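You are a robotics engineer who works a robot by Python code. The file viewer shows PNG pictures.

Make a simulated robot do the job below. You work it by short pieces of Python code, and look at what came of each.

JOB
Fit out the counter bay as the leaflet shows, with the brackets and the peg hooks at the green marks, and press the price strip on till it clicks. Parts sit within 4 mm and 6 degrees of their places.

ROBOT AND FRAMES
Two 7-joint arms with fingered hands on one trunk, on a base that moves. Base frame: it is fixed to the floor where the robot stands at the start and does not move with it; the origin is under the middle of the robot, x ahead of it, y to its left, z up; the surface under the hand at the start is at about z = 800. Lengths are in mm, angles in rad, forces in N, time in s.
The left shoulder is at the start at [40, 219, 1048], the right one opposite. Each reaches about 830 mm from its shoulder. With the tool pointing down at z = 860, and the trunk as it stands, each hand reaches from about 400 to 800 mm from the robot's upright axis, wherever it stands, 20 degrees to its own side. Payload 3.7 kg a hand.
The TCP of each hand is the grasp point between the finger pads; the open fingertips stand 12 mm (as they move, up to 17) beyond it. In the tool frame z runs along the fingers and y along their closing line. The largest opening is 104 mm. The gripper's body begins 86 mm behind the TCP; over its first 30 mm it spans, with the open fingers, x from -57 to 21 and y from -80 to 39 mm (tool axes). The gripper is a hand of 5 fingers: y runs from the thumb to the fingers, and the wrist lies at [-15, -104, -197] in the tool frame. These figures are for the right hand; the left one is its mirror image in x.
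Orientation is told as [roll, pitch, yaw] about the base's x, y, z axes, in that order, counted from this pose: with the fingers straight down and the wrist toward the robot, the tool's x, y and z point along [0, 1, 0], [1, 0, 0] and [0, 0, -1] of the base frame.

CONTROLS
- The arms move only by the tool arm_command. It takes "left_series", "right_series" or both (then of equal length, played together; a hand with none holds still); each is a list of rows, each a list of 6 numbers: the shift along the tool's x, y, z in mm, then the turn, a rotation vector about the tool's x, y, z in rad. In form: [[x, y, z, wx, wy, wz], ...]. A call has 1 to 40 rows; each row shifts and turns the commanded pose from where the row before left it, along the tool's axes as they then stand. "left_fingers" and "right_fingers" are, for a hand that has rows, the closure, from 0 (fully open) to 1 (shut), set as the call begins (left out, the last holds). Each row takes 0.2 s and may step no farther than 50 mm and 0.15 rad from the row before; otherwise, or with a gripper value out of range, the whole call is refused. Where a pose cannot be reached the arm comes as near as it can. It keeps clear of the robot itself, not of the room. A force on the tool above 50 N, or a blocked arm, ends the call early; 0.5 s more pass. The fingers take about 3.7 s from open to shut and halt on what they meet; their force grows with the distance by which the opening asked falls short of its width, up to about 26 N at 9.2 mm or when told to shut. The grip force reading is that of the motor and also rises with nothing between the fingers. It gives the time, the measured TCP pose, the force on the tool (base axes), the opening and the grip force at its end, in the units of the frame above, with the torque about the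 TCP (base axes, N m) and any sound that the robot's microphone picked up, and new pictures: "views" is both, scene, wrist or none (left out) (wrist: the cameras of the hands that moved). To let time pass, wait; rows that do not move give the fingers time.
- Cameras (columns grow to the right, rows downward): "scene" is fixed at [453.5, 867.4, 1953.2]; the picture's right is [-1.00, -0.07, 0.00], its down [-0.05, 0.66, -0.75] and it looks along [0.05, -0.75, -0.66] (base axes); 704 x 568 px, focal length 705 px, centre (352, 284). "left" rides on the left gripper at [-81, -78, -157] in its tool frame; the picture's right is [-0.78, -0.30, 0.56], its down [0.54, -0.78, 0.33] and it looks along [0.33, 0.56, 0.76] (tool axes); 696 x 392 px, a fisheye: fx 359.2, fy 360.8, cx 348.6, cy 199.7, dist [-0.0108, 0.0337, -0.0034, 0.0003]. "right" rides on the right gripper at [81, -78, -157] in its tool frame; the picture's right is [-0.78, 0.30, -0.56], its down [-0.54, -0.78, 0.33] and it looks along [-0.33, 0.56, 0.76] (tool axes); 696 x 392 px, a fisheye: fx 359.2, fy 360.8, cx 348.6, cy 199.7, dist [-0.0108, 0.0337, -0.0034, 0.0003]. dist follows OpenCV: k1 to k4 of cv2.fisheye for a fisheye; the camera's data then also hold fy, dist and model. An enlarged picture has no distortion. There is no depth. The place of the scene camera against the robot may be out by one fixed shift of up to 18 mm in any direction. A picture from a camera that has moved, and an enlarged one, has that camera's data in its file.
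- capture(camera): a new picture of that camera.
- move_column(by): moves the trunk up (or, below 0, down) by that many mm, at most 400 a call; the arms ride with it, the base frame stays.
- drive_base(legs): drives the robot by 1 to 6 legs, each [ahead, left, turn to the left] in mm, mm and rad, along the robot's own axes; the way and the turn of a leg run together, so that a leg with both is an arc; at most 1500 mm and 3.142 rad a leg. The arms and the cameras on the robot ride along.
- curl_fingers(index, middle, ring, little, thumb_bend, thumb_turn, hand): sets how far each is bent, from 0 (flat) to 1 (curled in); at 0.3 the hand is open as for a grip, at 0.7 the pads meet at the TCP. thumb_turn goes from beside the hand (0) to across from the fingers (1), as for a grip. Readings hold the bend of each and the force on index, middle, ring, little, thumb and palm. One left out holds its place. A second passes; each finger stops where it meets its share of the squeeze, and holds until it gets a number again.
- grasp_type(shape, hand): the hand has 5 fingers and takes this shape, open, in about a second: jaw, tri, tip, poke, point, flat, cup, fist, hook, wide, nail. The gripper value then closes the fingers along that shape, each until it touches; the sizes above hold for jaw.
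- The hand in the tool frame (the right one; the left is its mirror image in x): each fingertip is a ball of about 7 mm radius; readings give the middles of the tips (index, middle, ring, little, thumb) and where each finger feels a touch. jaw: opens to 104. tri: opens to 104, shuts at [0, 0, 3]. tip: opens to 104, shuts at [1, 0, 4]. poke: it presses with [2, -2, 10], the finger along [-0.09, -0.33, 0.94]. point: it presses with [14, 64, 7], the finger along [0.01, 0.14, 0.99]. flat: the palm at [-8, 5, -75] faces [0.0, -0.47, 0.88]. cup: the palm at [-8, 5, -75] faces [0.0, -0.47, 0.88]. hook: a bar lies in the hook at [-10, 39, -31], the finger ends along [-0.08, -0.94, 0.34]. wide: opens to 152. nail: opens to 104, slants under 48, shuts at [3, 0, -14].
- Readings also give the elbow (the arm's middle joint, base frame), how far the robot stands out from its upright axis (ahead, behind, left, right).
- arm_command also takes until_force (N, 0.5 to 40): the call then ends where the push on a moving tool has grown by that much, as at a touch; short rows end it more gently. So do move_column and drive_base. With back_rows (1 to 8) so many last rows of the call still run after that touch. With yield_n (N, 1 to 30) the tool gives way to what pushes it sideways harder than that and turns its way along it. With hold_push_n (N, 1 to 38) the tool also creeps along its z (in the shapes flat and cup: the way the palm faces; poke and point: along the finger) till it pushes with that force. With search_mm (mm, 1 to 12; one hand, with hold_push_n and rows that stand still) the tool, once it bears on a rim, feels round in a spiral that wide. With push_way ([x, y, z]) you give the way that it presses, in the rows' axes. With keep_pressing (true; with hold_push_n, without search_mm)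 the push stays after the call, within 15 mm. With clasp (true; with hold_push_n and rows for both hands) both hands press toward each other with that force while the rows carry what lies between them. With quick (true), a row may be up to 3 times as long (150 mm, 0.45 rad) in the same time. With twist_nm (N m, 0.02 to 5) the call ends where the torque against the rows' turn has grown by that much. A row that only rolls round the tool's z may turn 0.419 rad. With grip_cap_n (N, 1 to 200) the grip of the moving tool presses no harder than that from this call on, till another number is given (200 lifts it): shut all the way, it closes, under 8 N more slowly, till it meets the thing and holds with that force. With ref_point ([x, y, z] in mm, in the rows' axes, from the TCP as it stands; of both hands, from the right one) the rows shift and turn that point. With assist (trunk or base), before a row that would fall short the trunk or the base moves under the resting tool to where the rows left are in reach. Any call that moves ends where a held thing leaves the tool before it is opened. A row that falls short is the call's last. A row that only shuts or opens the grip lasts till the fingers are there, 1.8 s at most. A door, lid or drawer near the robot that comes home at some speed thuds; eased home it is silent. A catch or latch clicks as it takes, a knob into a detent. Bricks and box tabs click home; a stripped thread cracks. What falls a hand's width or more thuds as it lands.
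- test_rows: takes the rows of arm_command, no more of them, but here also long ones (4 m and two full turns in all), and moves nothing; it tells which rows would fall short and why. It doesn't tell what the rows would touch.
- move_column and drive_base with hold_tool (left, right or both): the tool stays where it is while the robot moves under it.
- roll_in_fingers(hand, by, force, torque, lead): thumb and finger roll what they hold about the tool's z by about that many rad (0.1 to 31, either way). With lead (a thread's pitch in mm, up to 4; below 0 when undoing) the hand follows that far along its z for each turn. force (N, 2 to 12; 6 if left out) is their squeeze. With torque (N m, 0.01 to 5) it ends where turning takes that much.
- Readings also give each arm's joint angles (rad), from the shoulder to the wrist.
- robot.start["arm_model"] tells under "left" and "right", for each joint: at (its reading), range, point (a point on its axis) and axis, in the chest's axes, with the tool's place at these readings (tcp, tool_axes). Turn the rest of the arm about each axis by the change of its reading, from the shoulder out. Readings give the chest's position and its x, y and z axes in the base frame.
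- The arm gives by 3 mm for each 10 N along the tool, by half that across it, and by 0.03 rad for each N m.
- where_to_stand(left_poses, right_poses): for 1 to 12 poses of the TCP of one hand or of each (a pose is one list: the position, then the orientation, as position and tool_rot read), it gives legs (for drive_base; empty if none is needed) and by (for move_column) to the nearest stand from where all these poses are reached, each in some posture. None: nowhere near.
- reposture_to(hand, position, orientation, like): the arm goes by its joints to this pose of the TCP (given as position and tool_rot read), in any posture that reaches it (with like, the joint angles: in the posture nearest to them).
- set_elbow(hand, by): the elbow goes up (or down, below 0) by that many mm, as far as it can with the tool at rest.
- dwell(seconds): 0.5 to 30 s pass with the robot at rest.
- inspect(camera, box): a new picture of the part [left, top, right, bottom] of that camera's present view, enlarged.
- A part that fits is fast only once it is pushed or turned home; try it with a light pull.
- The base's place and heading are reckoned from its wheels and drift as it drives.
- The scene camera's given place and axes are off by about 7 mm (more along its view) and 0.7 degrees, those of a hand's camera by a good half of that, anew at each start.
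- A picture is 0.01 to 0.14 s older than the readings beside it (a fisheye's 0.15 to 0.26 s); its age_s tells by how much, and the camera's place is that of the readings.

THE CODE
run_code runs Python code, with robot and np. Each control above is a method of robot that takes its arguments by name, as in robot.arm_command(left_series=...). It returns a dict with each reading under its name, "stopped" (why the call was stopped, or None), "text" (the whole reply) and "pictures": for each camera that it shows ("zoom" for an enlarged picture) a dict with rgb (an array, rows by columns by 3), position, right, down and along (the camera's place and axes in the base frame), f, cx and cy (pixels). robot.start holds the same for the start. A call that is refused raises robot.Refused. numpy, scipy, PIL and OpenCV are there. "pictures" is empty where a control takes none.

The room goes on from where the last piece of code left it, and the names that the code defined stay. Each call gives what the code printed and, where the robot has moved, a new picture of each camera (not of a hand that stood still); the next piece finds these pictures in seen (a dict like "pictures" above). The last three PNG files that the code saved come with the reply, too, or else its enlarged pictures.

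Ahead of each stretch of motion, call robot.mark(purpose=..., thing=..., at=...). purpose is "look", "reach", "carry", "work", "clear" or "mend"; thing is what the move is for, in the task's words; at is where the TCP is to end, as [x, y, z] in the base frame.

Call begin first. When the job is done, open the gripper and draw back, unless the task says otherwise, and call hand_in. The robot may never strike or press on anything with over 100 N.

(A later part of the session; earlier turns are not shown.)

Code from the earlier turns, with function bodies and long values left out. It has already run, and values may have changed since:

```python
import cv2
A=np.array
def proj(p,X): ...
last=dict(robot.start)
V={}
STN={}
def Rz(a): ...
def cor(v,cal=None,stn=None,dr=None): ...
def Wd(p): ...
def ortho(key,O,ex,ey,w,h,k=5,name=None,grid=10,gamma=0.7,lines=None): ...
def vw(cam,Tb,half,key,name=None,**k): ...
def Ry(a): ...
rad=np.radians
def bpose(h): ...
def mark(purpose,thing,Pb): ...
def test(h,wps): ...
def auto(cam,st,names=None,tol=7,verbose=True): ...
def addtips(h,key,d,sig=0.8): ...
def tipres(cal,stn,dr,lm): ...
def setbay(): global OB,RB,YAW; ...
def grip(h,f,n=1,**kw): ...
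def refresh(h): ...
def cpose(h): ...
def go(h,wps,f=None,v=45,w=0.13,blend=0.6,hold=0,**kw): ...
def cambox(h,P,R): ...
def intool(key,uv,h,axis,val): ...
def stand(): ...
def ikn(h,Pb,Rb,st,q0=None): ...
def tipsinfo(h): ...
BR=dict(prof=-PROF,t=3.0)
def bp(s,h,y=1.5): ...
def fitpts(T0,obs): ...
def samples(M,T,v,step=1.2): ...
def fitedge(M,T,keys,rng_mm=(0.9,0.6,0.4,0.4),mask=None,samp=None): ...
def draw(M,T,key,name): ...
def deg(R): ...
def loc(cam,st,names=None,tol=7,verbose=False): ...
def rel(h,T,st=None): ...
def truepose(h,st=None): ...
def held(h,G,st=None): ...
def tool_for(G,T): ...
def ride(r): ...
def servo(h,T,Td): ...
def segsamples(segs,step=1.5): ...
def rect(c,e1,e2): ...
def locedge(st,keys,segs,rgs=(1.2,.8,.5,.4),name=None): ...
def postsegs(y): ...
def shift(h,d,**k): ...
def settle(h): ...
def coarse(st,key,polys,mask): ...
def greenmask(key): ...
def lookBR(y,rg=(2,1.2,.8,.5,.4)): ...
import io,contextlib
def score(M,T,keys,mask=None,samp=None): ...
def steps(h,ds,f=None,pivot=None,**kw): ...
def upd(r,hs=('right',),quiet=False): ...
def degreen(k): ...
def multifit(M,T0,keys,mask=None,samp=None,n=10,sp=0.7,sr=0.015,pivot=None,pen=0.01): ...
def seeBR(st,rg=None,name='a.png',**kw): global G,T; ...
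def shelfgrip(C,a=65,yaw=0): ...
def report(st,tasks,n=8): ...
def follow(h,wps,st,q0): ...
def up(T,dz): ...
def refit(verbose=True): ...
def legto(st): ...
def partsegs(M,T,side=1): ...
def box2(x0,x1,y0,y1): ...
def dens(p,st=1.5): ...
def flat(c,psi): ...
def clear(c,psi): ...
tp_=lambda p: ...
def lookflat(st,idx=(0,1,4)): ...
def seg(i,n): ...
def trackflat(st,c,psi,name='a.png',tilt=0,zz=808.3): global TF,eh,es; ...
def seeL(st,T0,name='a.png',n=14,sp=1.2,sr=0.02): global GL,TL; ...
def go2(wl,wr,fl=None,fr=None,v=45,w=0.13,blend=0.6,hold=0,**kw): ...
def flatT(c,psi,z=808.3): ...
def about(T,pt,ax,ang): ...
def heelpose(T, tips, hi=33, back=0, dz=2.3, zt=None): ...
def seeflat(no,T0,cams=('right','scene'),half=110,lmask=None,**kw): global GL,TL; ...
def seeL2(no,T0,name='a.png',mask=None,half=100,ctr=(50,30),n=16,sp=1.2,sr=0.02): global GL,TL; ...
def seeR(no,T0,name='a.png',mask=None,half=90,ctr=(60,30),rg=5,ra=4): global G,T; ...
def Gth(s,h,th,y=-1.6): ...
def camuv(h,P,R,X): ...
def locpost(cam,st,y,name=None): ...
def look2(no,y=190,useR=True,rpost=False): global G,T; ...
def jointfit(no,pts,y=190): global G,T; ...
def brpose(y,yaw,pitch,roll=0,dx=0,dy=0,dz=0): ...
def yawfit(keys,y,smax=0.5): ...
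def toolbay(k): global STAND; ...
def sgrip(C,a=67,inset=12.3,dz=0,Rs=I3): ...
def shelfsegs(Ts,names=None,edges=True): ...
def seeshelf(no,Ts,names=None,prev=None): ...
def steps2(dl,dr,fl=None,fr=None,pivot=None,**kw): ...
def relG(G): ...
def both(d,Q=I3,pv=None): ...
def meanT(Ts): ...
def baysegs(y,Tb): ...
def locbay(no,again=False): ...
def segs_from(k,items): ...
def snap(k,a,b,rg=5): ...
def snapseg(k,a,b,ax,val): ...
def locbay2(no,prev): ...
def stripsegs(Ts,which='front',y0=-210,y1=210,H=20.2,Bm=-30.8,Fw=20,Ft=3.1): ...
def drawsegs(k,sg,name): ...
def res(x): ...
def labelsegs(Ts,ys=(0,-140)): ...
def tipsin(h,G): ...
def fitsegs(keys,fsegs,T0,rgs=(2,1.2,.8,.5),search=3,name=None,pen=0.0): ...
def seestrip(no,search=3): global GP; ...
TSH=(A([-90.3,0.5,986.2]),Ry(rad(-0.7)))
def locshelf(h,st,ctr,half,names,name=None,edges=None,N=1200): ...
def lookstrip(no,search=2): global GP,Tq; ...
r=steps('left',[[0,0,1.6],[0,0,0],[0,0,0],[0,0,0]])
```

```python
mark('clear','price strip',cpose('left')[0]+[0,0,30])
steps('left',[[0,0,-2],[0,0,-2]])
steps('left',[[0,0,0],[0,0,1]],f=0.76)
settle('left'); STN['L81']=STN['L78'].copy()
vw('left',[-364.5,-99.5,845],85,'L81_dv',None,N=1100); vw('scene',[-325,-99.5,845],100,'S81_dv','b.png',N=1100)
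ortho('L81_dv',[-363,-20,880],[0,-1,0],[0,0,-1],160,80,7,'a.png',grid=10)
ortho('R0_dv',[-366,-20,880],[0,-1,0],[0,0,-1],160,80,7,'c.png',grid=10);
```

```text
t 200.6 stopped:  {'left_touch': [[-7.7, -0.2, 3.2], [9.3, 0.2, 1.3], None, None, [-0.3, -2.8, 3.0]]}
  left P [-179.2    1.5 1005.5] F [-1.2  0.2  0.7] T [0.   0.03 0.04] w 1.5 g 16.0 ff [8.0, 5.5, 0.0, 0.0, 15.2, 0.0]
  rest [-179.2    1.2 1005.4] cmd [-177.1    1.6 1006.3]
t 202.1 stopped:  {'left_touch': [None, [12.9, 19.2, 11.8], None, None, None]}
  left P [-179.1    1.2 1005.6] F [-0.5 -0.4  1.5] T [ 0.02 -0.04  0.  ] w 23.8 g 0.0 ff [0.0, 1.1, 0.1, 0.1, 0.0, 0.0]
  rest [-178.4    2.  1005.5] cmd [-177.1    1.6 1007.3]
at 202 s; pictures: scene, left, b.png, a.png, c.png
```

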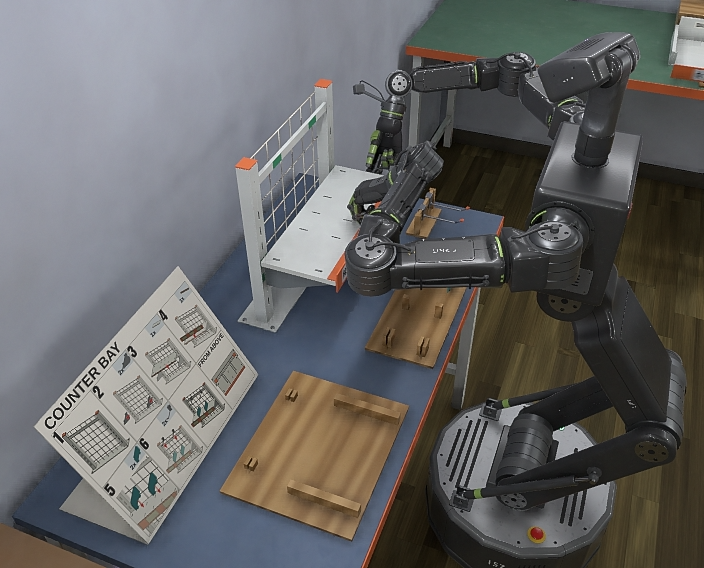

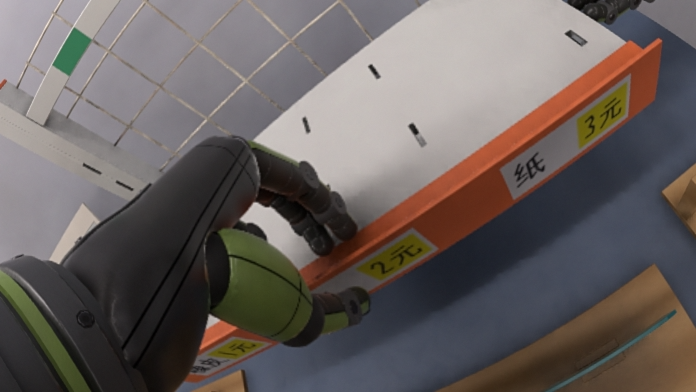

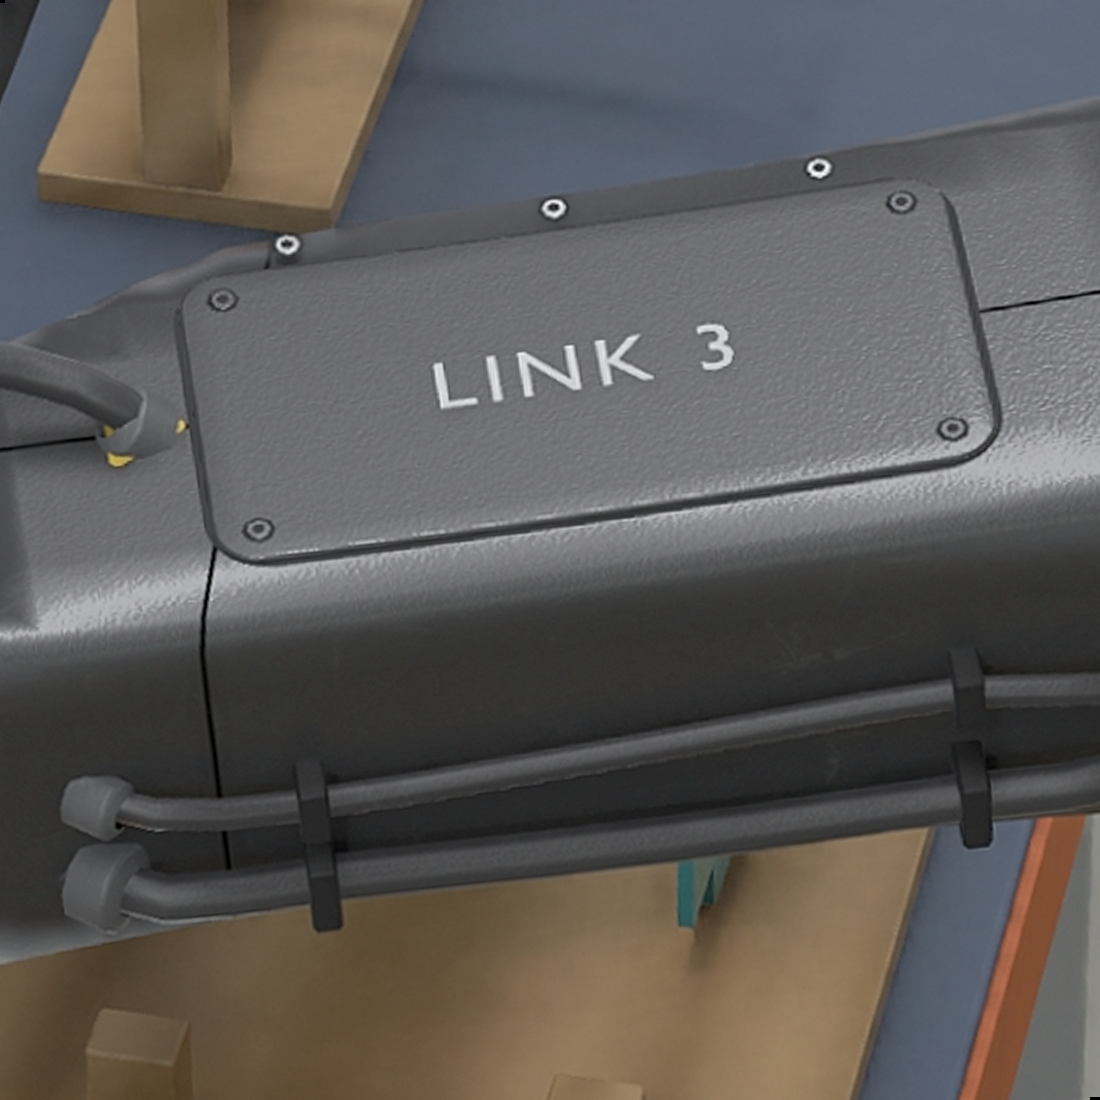

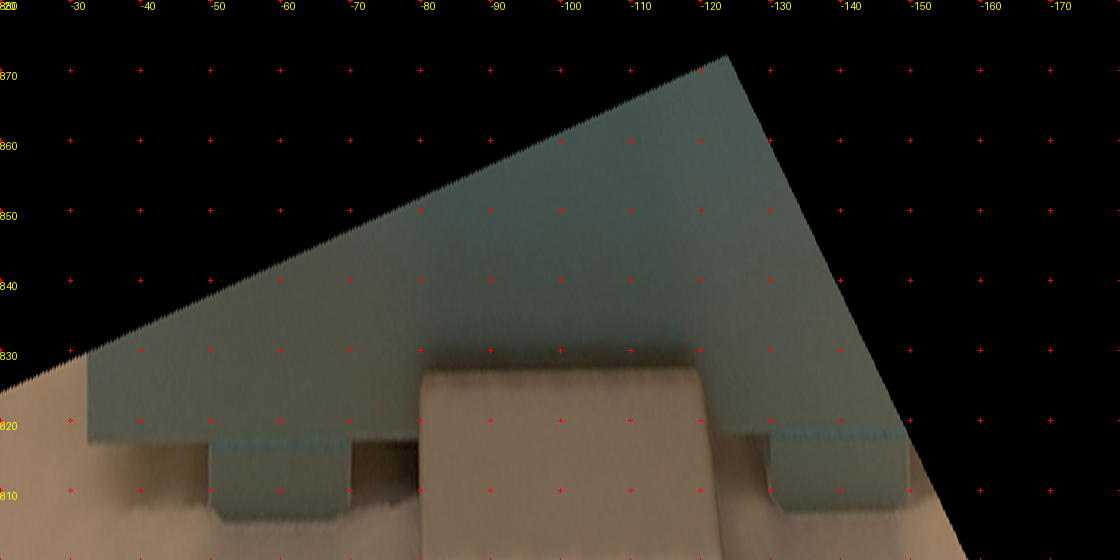

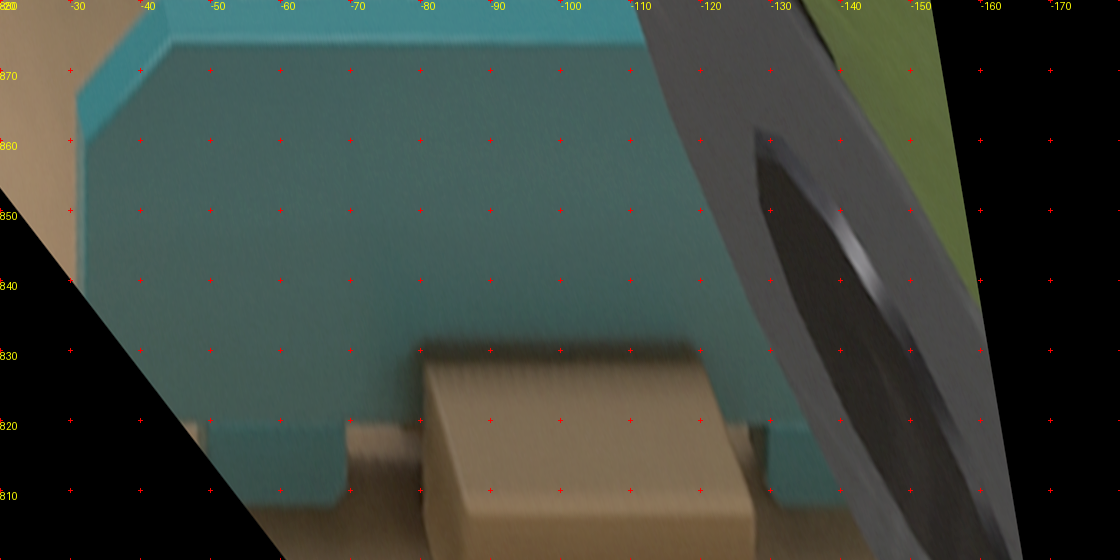

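```python
half=[(0,55),(55,55),(67,42.5),(67,0),(50,0),(50,-9),(47.7,-11.5),(32.3,-11.5),(30,-9),(30,0)]
DV=dict(prof=A(half[1:]+[(-x,z) for x,z in half[:0:-1]],float),t=3)
ar=lambda p:0.5*np.sum(p[:,0]*np.roll(p[:,1],-1)-p[:,1]*np.roll(p[:,0],-1)); print(ar(BR['prof']),ar(DV['prof']))
if ar(BR['prof'])*ar(DV['prof'])<0: DV['prof']=DV['prof'][::-1].copy()
def Gdv(th):
    Rt=Ry(rad(th))@np.diag([1.,-1,-1]); Pt=A([0,-1.6,38])-Rt[:,2]*3.5; return (-Rt.T@Pt,Rt.T)
GD={'left':Gdv(-6),'right':Gdv(6)}
DP={'left':(A([-364.5,-99.5,818.3]),Rz(rad(90))),'right':(A([-284.5,-99.5,818.3]),Rz(rad(90)))}
DF={'left':(TSH[0]+TSH[1]@[10.15,70,6],TSH[1]),'right':(TSH[0]+TSH[1]@[10.15,-70,6],TSH[1]@Rz(np.pi))}
for h in GD:
    a=tool_for(GD[h],DP[h]); b=tool_for(GD[h],DF[h]); P,R=cpose(h)
    w=[(P+[0,0,40],R),(A([-260,P[1]-(30 if h=='left' else 0),1040]),a[1]),up(a,40),a,up(a,40),up(a,210),up(b,30),b]
    print(h,a[0],b[0],'wrist',b[0]+b[1]@[15 if h=='left' else -15,-104,-197]); test(h,w)
    print([(round(float(x[0]),3),round(float(x[1]),2)) for x in follow(h,w,stand(),last[h+'_joint angles'])])
```

```text
8659.999999999998 -7668.5
left [-362.9    -99.866  859.781] [ -81.097   68.9   1033.797] wrist [ -89.183  172.9   1231.201]
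every row is in reach
left fingertips at the last pose, as now bent (base frame): [[605.0, -424.0, 1030.0], [622.0, -429.0, 1032.0], [639.0, -406.0, 1095.0], [649.0, -408.0, 1102.0], [626.0, -387.0, 1031.0]]
[(0.0, 0.35), (0.0, 0.35), (0.0, 0.13), (0.0, 0.14), (0.0, 0.16), (0.0, 0.28), (0.0, 0.69), (0.0, 0.71)]
right [-282.9    -99.134  859.781] [ -81.097  -67.9   1033.797] wrist [ -89.183 -171.9   1231.201]
every row is in reach
right fingertips at the last pose, as now bent (base frame): [[577.0, -514.0, 1029.0], [593.0, -519.0, 1031.0], [593.0, -549.0, 1092.0], [603.0, -553.0, 1100.0], [571.0, -559.0, 1031.0]]
[(0.0, 0.65), (0.0, 0.04), (0.0, 0.12), (0.0, 0.17), (0.0, 0.12), (0.0, 0.14), (0.0, 0.69), (0.0, 0.71)]
at 202 s; pictures: scene
```

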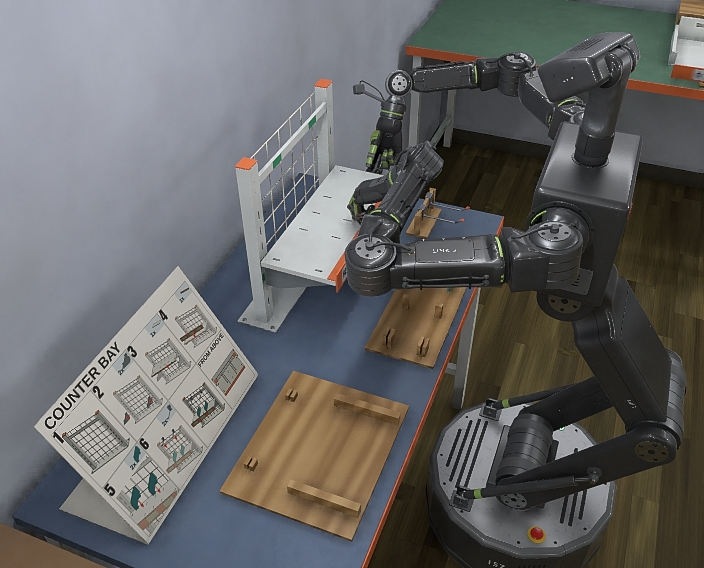

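```python
h='left'; a=tool_for(GD[h],DP[h]); P,R=cpose(h); mark('reach','divider',a[0])
go(h,[(P+[0,0,42],R),(A([-265,-25,1035.]),a[1]),up(a,70),up(a,38)],blend=0.45)
GH={}
def seeplate(h,no,T0,M=None,name='a.png',mask=None,st=None,rg=7,ra=2,half=80,ctr=(0,0,22),zr=(0,)):
    M=M or DV; settle(h); st=st or h[0].upper()+str(no); k=st+'_dv'; pv=T0[0]+T0[1]@A(ctr,float); vw(h,pv,half,k,None,N=1100); mk=None if mask is None else {k:mask}; v=cor(V[k]); cand=[]
    im=V[k]['rgb'].astype(float); teal=((im[...,1]-im[...,0]>8)&(im[...,1]>im[...,2]-12)&(im[...,1]>im[...,0]*1.12)).astype(np.float32)
    m=np.zeros(teal.shape,np.float32); p=M['prof']
    for y in(-1.5,1.5): cv2.fillPoly(m,[np.round(proj(v,Wd(T0[0]+np.stack([p[:,0],np.full(len(p),y),p[:,1]],1)@T0[1].T))).astype(np.int32)],1)
    for a_ in np.arange(-rg,rg+.1,0.7):
        for b_ in np.arange(-rg,rg+.1,0.7):
            Ti=(T0[0]+RB.T@(v['right']*a_+v['down']*b_),T0[1]); cand.append((score(M,Ti,[k],mk),Ti))
    cand.sort(key=lambda c:-c[0]); best=None
    for s,Ti in cand[:6]:
        with contextlib.redirect_stdout(io.StringIO()): Ti=multifit(M,Ti,[k],mk,n=6,pivot=pv,pen=0.002,sr=rad(ra)/2)
        s=score(M,Ti,[k],mk)
        if best is None or s>best[0]: best=(s,Ti)
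    Tt=best[1]; GH[h]=rel(h,Tt,st); print('score %.2f'%best[0],Tt[0].round(2),deg(Tt[1]@T0[1].T)); tipsin(h,GH[h]); draw(M,Tt,k,name); return Tt
TD=seeplate('left',82,DP['left'])
```

```text
t 204.4 stopped:  
  left P [-360.7 -100.2  893.7] F [ 0.2  1.3 -0.1] T [0.   0.02 0.01] w 23.0 g 0.2 ff [0.0, 0.0, 0.1, 0.0, 0.1, 0.1]
  rows 9 rest [-362.4  -99.5  894.7] err [ 0.5  0.4 -3.1] [ 3. -2. -2.]
score 0.47 [-364.17  -97.21  819.49] [-0.28 -0.61 -0.49]
tips [array([-10.6, -22.4,  69.7]), array([  7.2, -20.8,  72.2]), array([-1.7, 18.5, 71.4])] tcp [-2.6 -2.6 75.1]
at 204 s; pictures: scene, left, a.png
```

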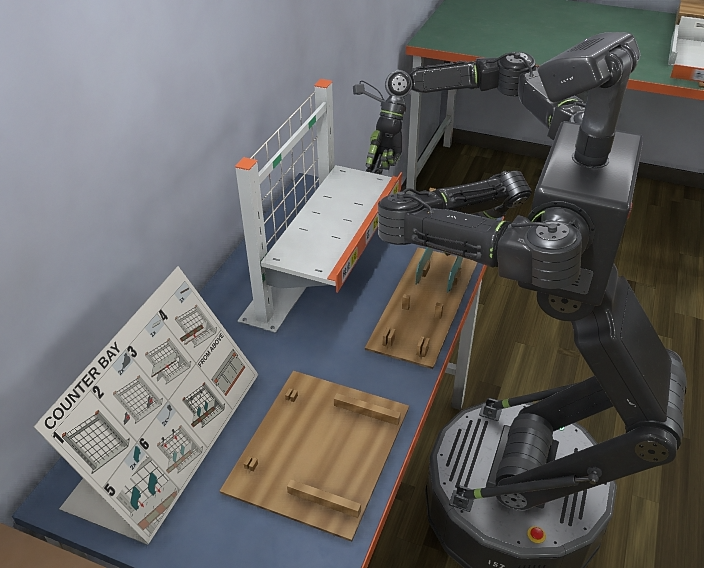

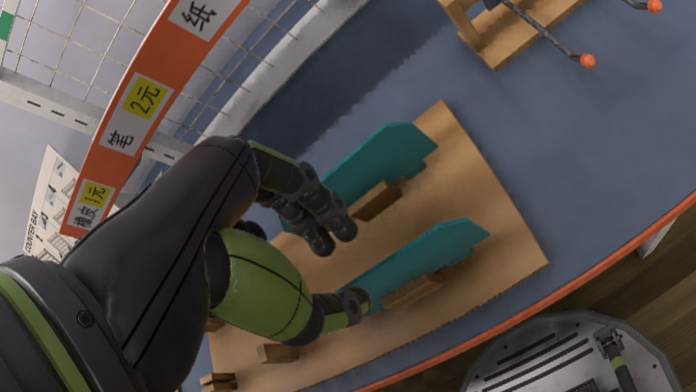

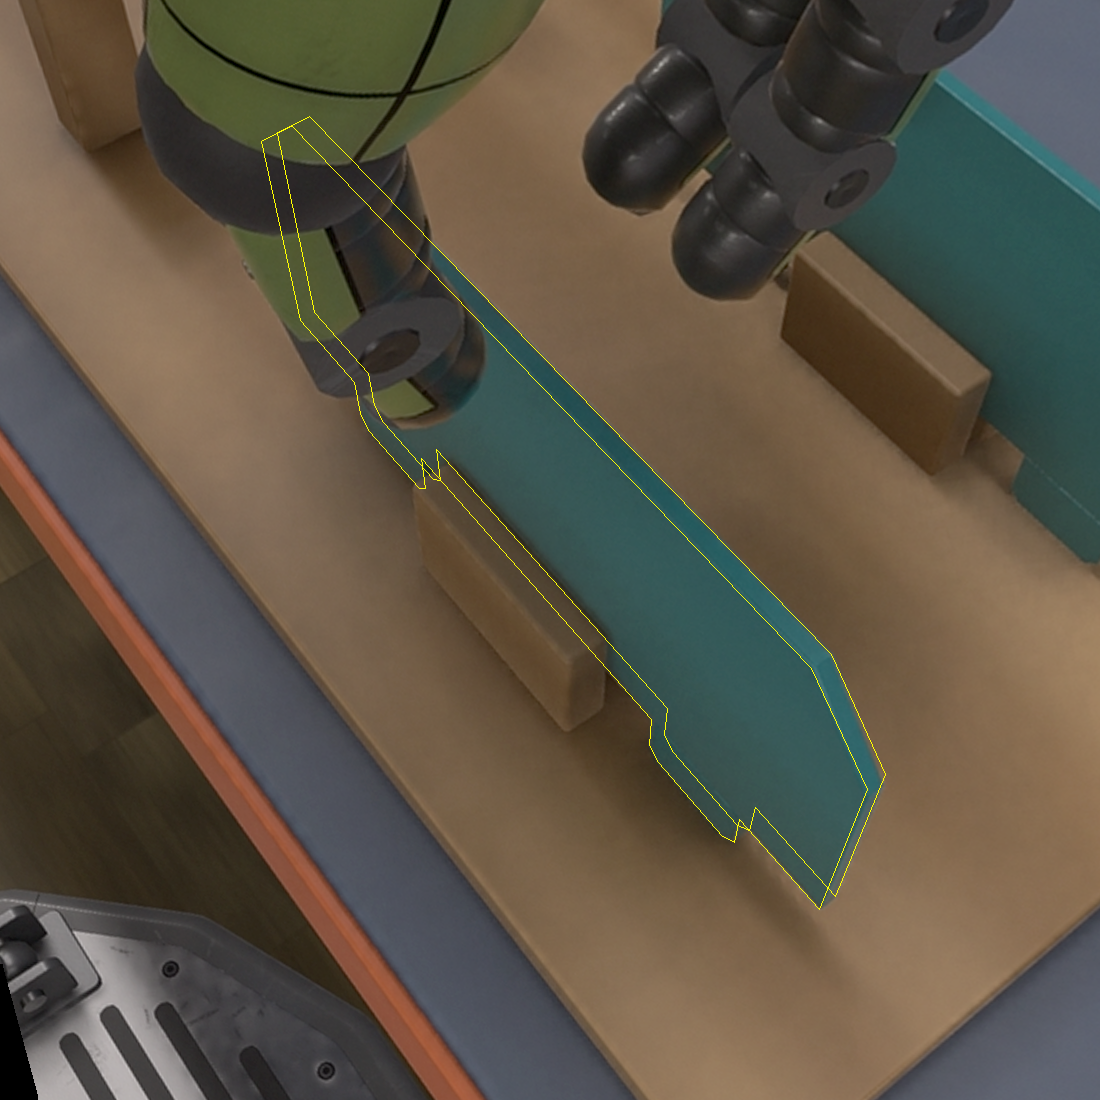

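```python
DV['prof'][np.isclose(DV['prof'][:,1],42.5),1]=41
g=servo('left',bpose('left'),(tool_for(GD['left'],TD)[0],a[1]))
go('left',[up(g,18),g],f=0.82,v=12,blend=0.35,until_force=3)
TD=seeplate('left',83,TD,rg=4,mask=lambda S:S[:,0]<-12)
```

```text
t 206.2 stopped:  
  left P [-364.2  -98.4  861.7] F [-0.3  0.3 -0.4] T [ 0.03  0.02 -0.01] w 18.3 g 0.0 ff [0.0, 0.0, 0.0, 0.1, 0.0, 0.0]
  rows 5 rest [-364.5  -98.2  861.3] err [-1.  -0.4 -2.8] [ 3.  6. -2.]
score 0.66 [-366.01  -98.99  818.39] [0.09 0.44 0.19]
tips [array([ -6.9, -18. ,  37.6]), array([ 10.2, -17.6,  39.9]), array([ 0.6, 16.1, 40.3])] tcp [ 0.7 -1.7 42.9]
at 206 s; pictures: scene, left, a.png
```

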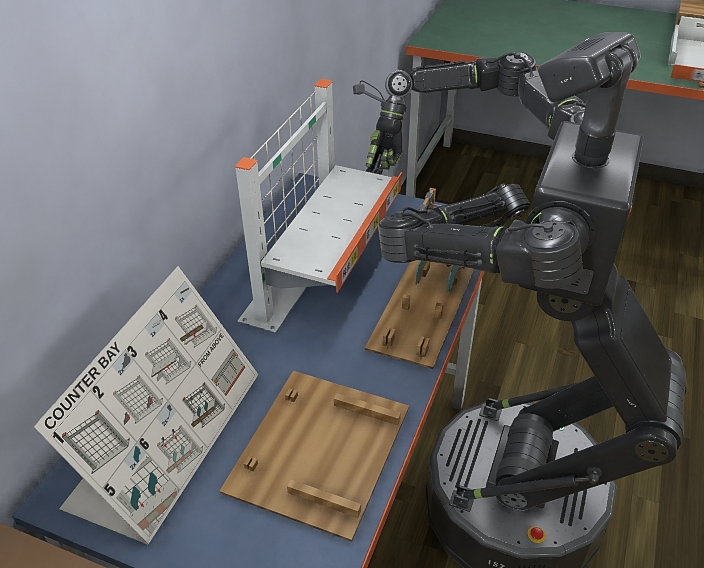

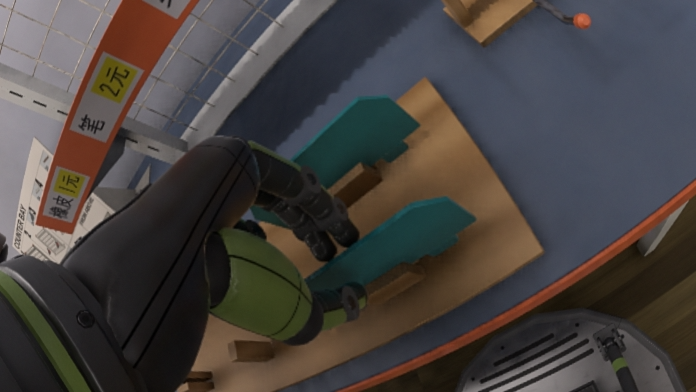

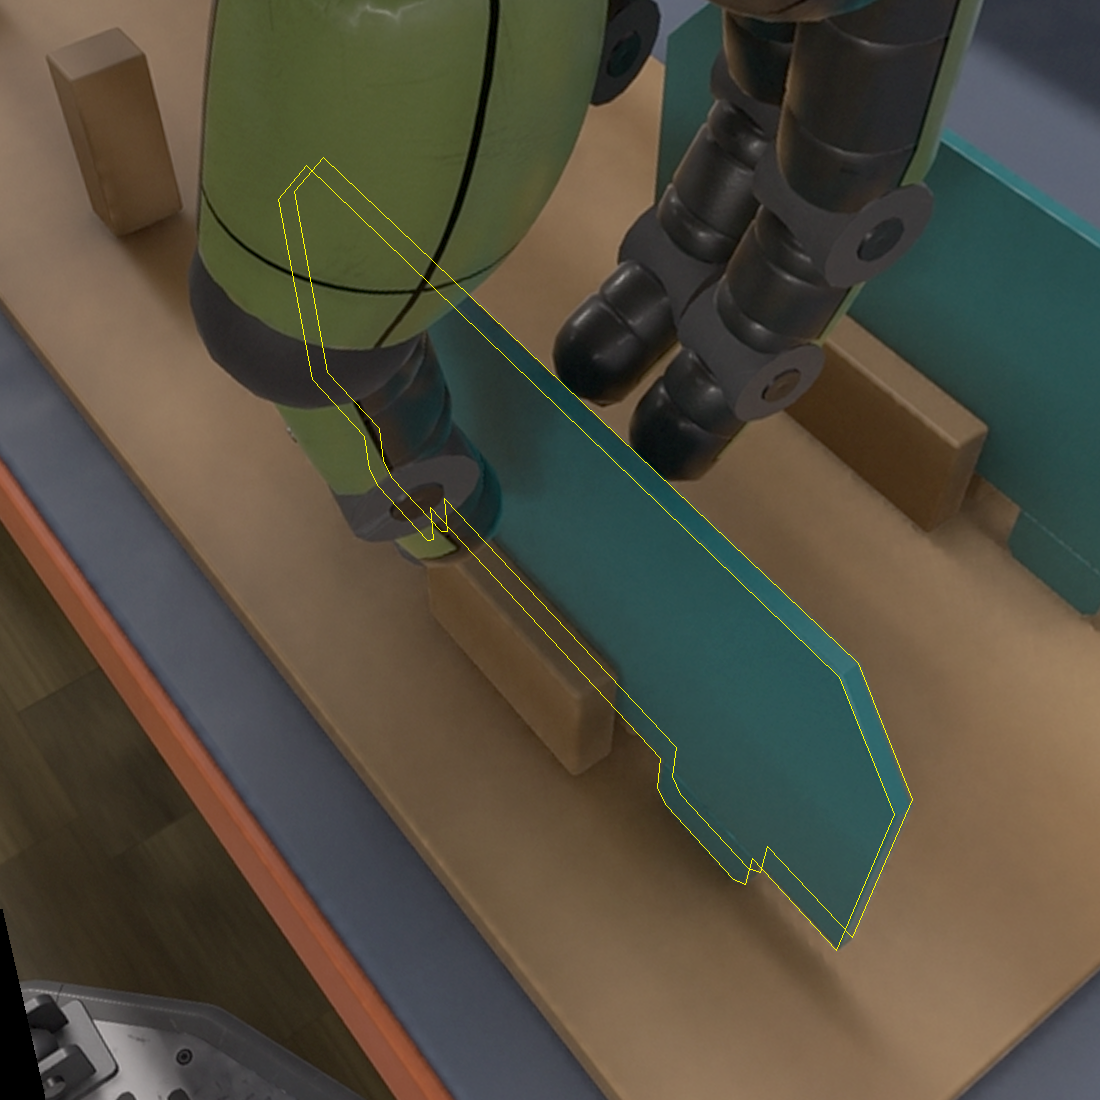

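```python
grip('left',1.0,grip_cap_n=14); mark('carry','divider',tool_for(GD['left'],DF['left'])[0])
steps('left',[[0,0,3],[0,0,8],[0,0,12],[0,0,12],[0,0,6]])
TD=seeplate('left',84,held('left',GH['left']),rg=4,ra=4,mask=lambda S:(S[:,0]<-12)|((S[:,2]>50)&(S[:,0]<8))|((S[:,2]<1)&(S[:,0]<10)))
vw('left',[-260,-310,850],90,'L84_hk','b.png',N=1100); vw('scene',[-260,-310,850],90,'S84_hk','c.png',N=1100);
```

```text
t 207.7 stopped:  {'left_touch': [[-8.1, 0.8, 3.6], [7.5, 0.6, 4.3], None, None, [-0.4, -1.7, 3.0]]}
  left P [-364.5  -98.6  861.9] F [-0.   0.4  0.1] T [ 0.03 -0.   -0.02] w 0.1 g 14.4 ff [5.9, 7.0, 0.0, 0.0, 12.7, 0.0]
t 209.1 stopped:  {'left_touch': [[-7.8, 1.6, 4.6], [9.4, 1.3, 3.9], None, None, [0.7, -1.6, 3.0]]}
  left P [-363.1  -98.2  903. ] F [ 0.5  0.8 -0.6] T [-0.02 -0.01 -0.02] w 0.1 g 14.6 ff [6.7, 6.5, 0.0, 0.0, 13.2, 0.1]
  rest [-364.5  -99.1  904. ] cmd [-363.5  -97.8  905.1]
score 0.71 [-366.96 -100.16  864.47] [0.71 1.06 1.52]
tips [array([-5.7, -7.4, 34.7]), array([10.8, -8.1, 36.9]), array([ 2. ,  5.4, 36.9])] tcp [ 1.4 -1.8 39.5]
at 209 s; pictures: scene, left, a.png, b.png, c.png
```

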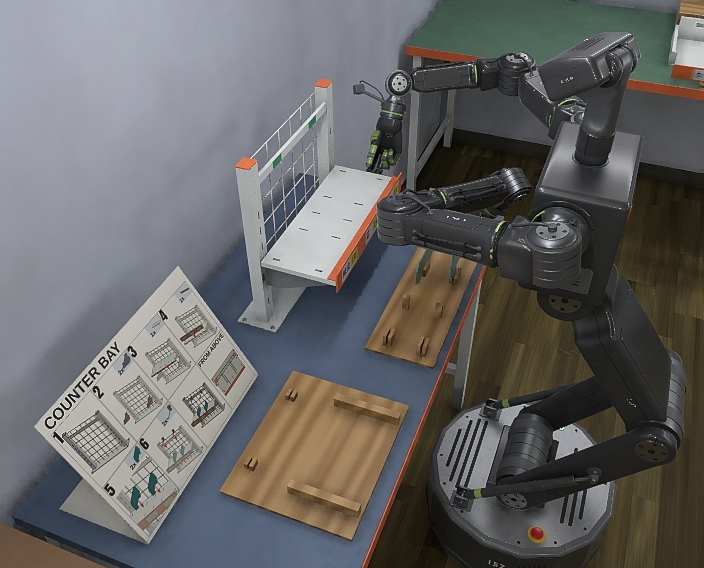

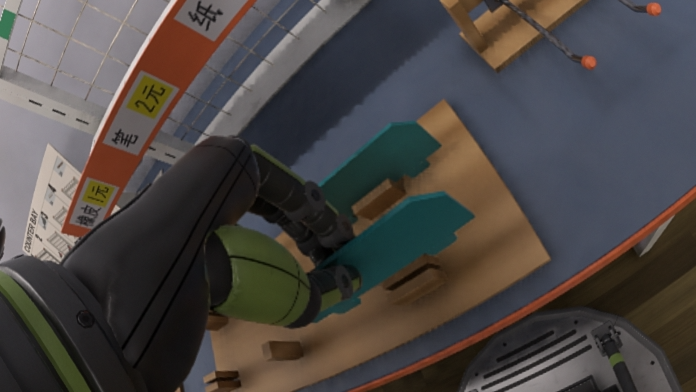

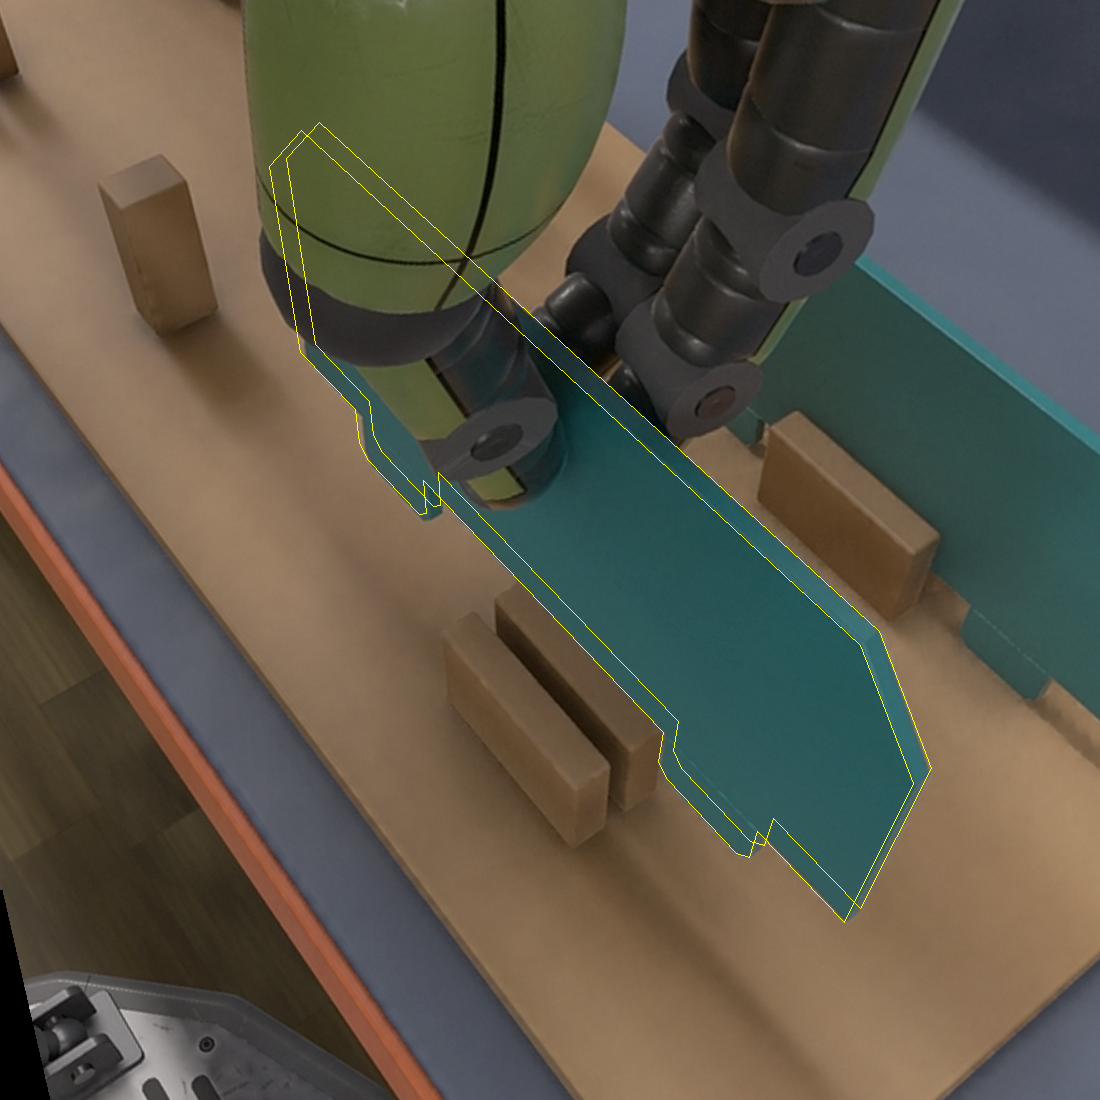

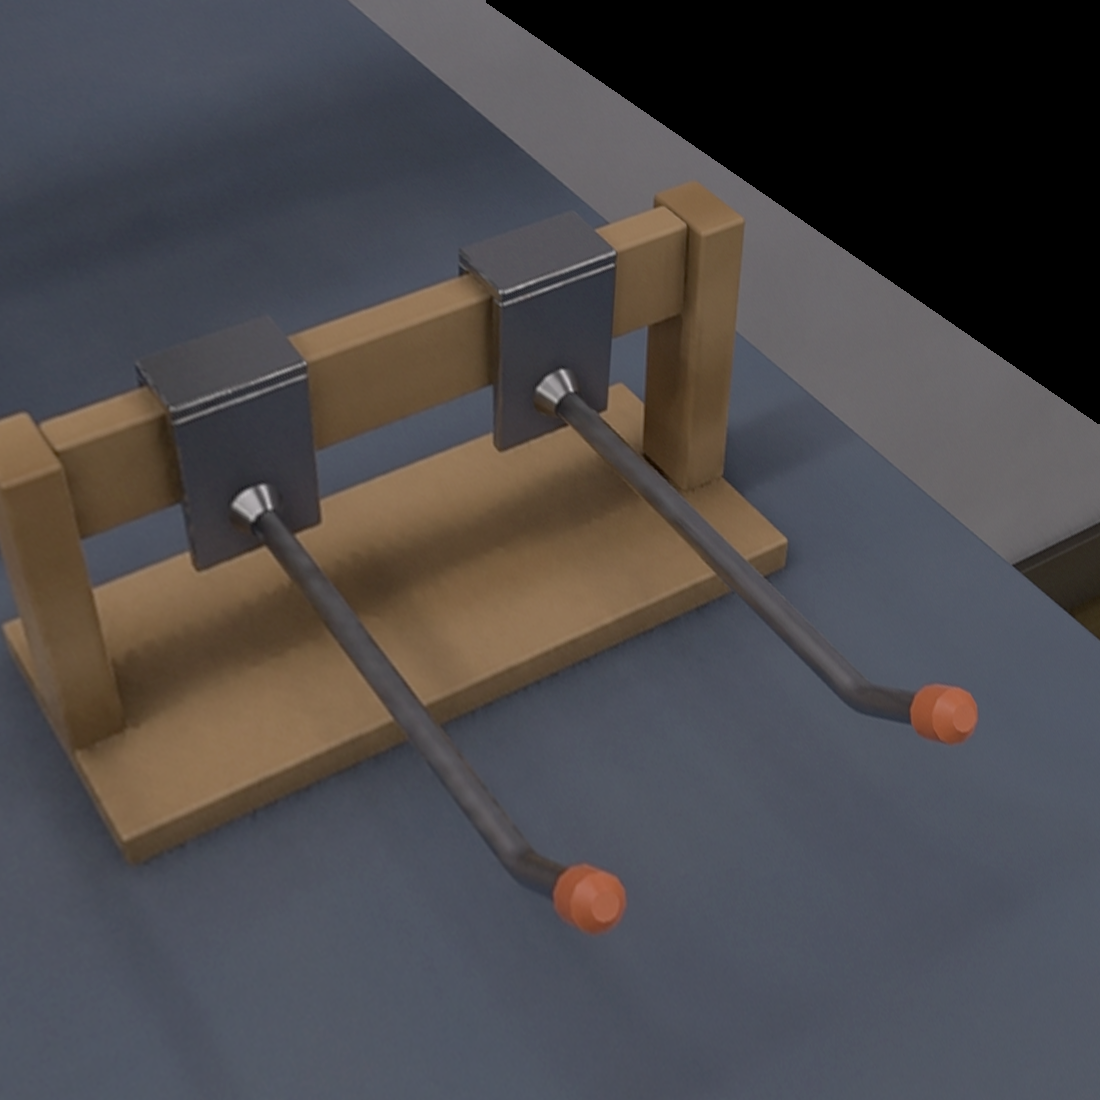

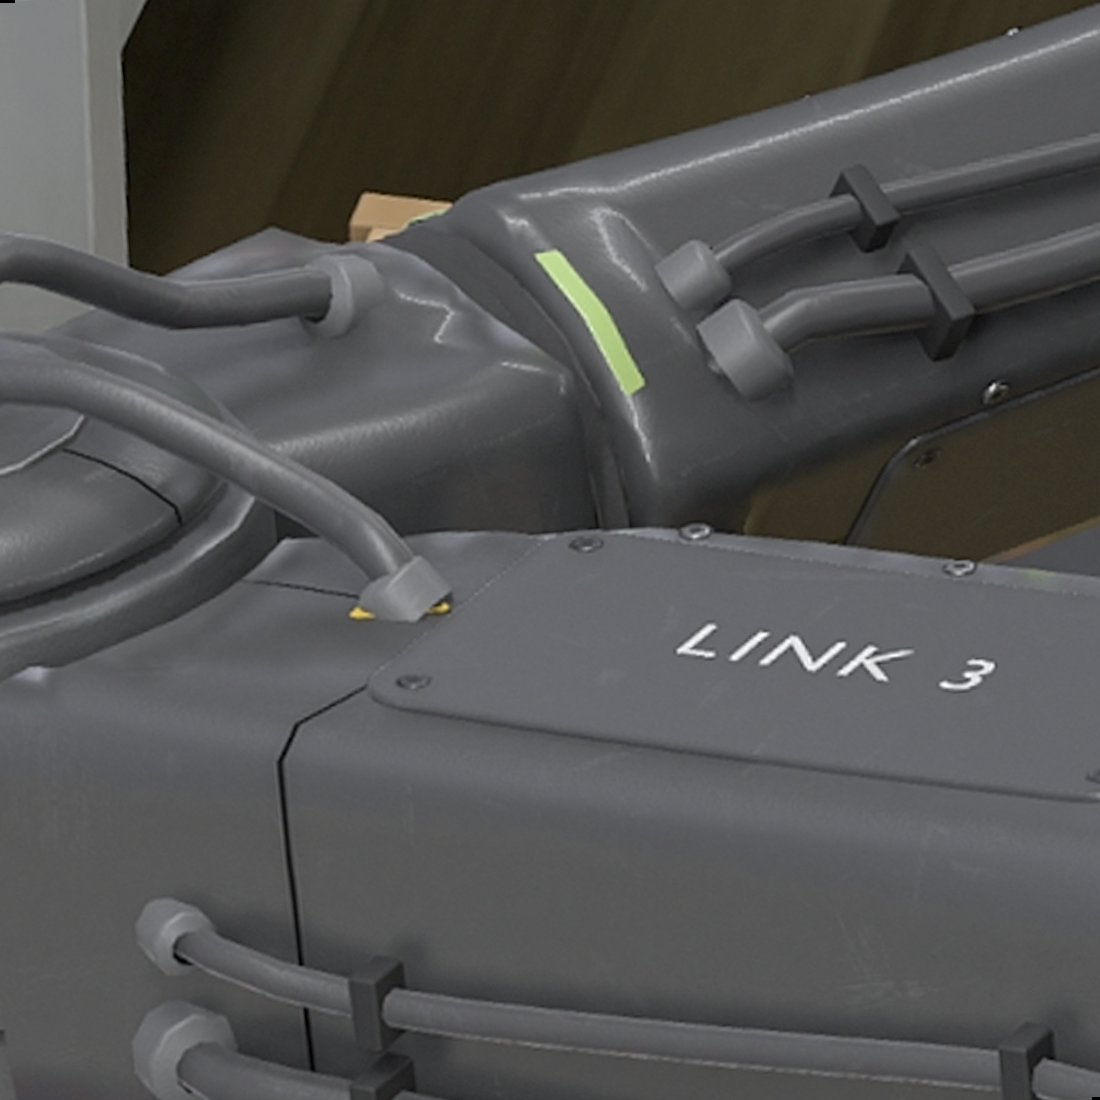

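```python
h='left'; hov=up(DF[h],19)
wl=[servo(h,TD,t) for t in[([-320,-35,995],Rz(rad(66))),([-255,20,1042],Rz(rad(40))),([-108,68,1040],DF[h][1]),hov]]
test(h,wl); go(h,wl,v=40,blend=0.45)
EL=[((86.7,-60,6),(86.7,40,6))]
def lookdv(no,h,sg):
    """h holds the divider; both hand cameras are located on the shelf"""
    global TD
    o='right' if h=='left' else 'left'; S,O=h[0].upper()+str(no),o[0].upper()+str(no); settle(h); settle(o)
    vw(h,TSH[0]+[0,sg*20,6],120,S+'_sh',None,N=1200); drawsegs(S+'_sh',shelfsegs(TSH),'a.png')
    vw(o,DF[h][0]+[0,0,25],85,O+'_dv',None,N=1100); drawsegs(O+'_dv',shelfsegs(TSH),'b.png')
STN['R85']=STN['R78'].copy(); lookdv(85,'left',1); vw('scene',DF[h][0]+[0,0,25],85,'S85_dv','c.png',N=1000);
```

```text
every row is in reach
left fingertips at the last pose, as now bent (base frame): [[612.0, -410.0, 1050.0], [628.0, -416.0, 1052.0], [640.0, -407.0, 1123.0], [651.0, -410.0, 1128.0], [624.0, -400.0, 1052.0]]
t 212.7 stopped:  {'left_touch': [[-7.7, 0.7, 4.1], [9.6, 1.1, 2.5], None, None, [0.5, -1.8, 2.8]]}
  left P [ -79.1   69.9 1051.1] F [ 0.3 -0.  -0.4] T [ 0.02 -0.    0.  ] w 0.1 g 13.4 ff [6.8, 6.5, 0.1, 0.0, 13.2, 0.0]
  rows 16 rest [ -77.8   68.3 1051.7] err [ 0.2  0.7 -0.3] [ 4.  7. -2.]
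at 213 s; pictures: scene, left, a.png, b.png, c.png
```

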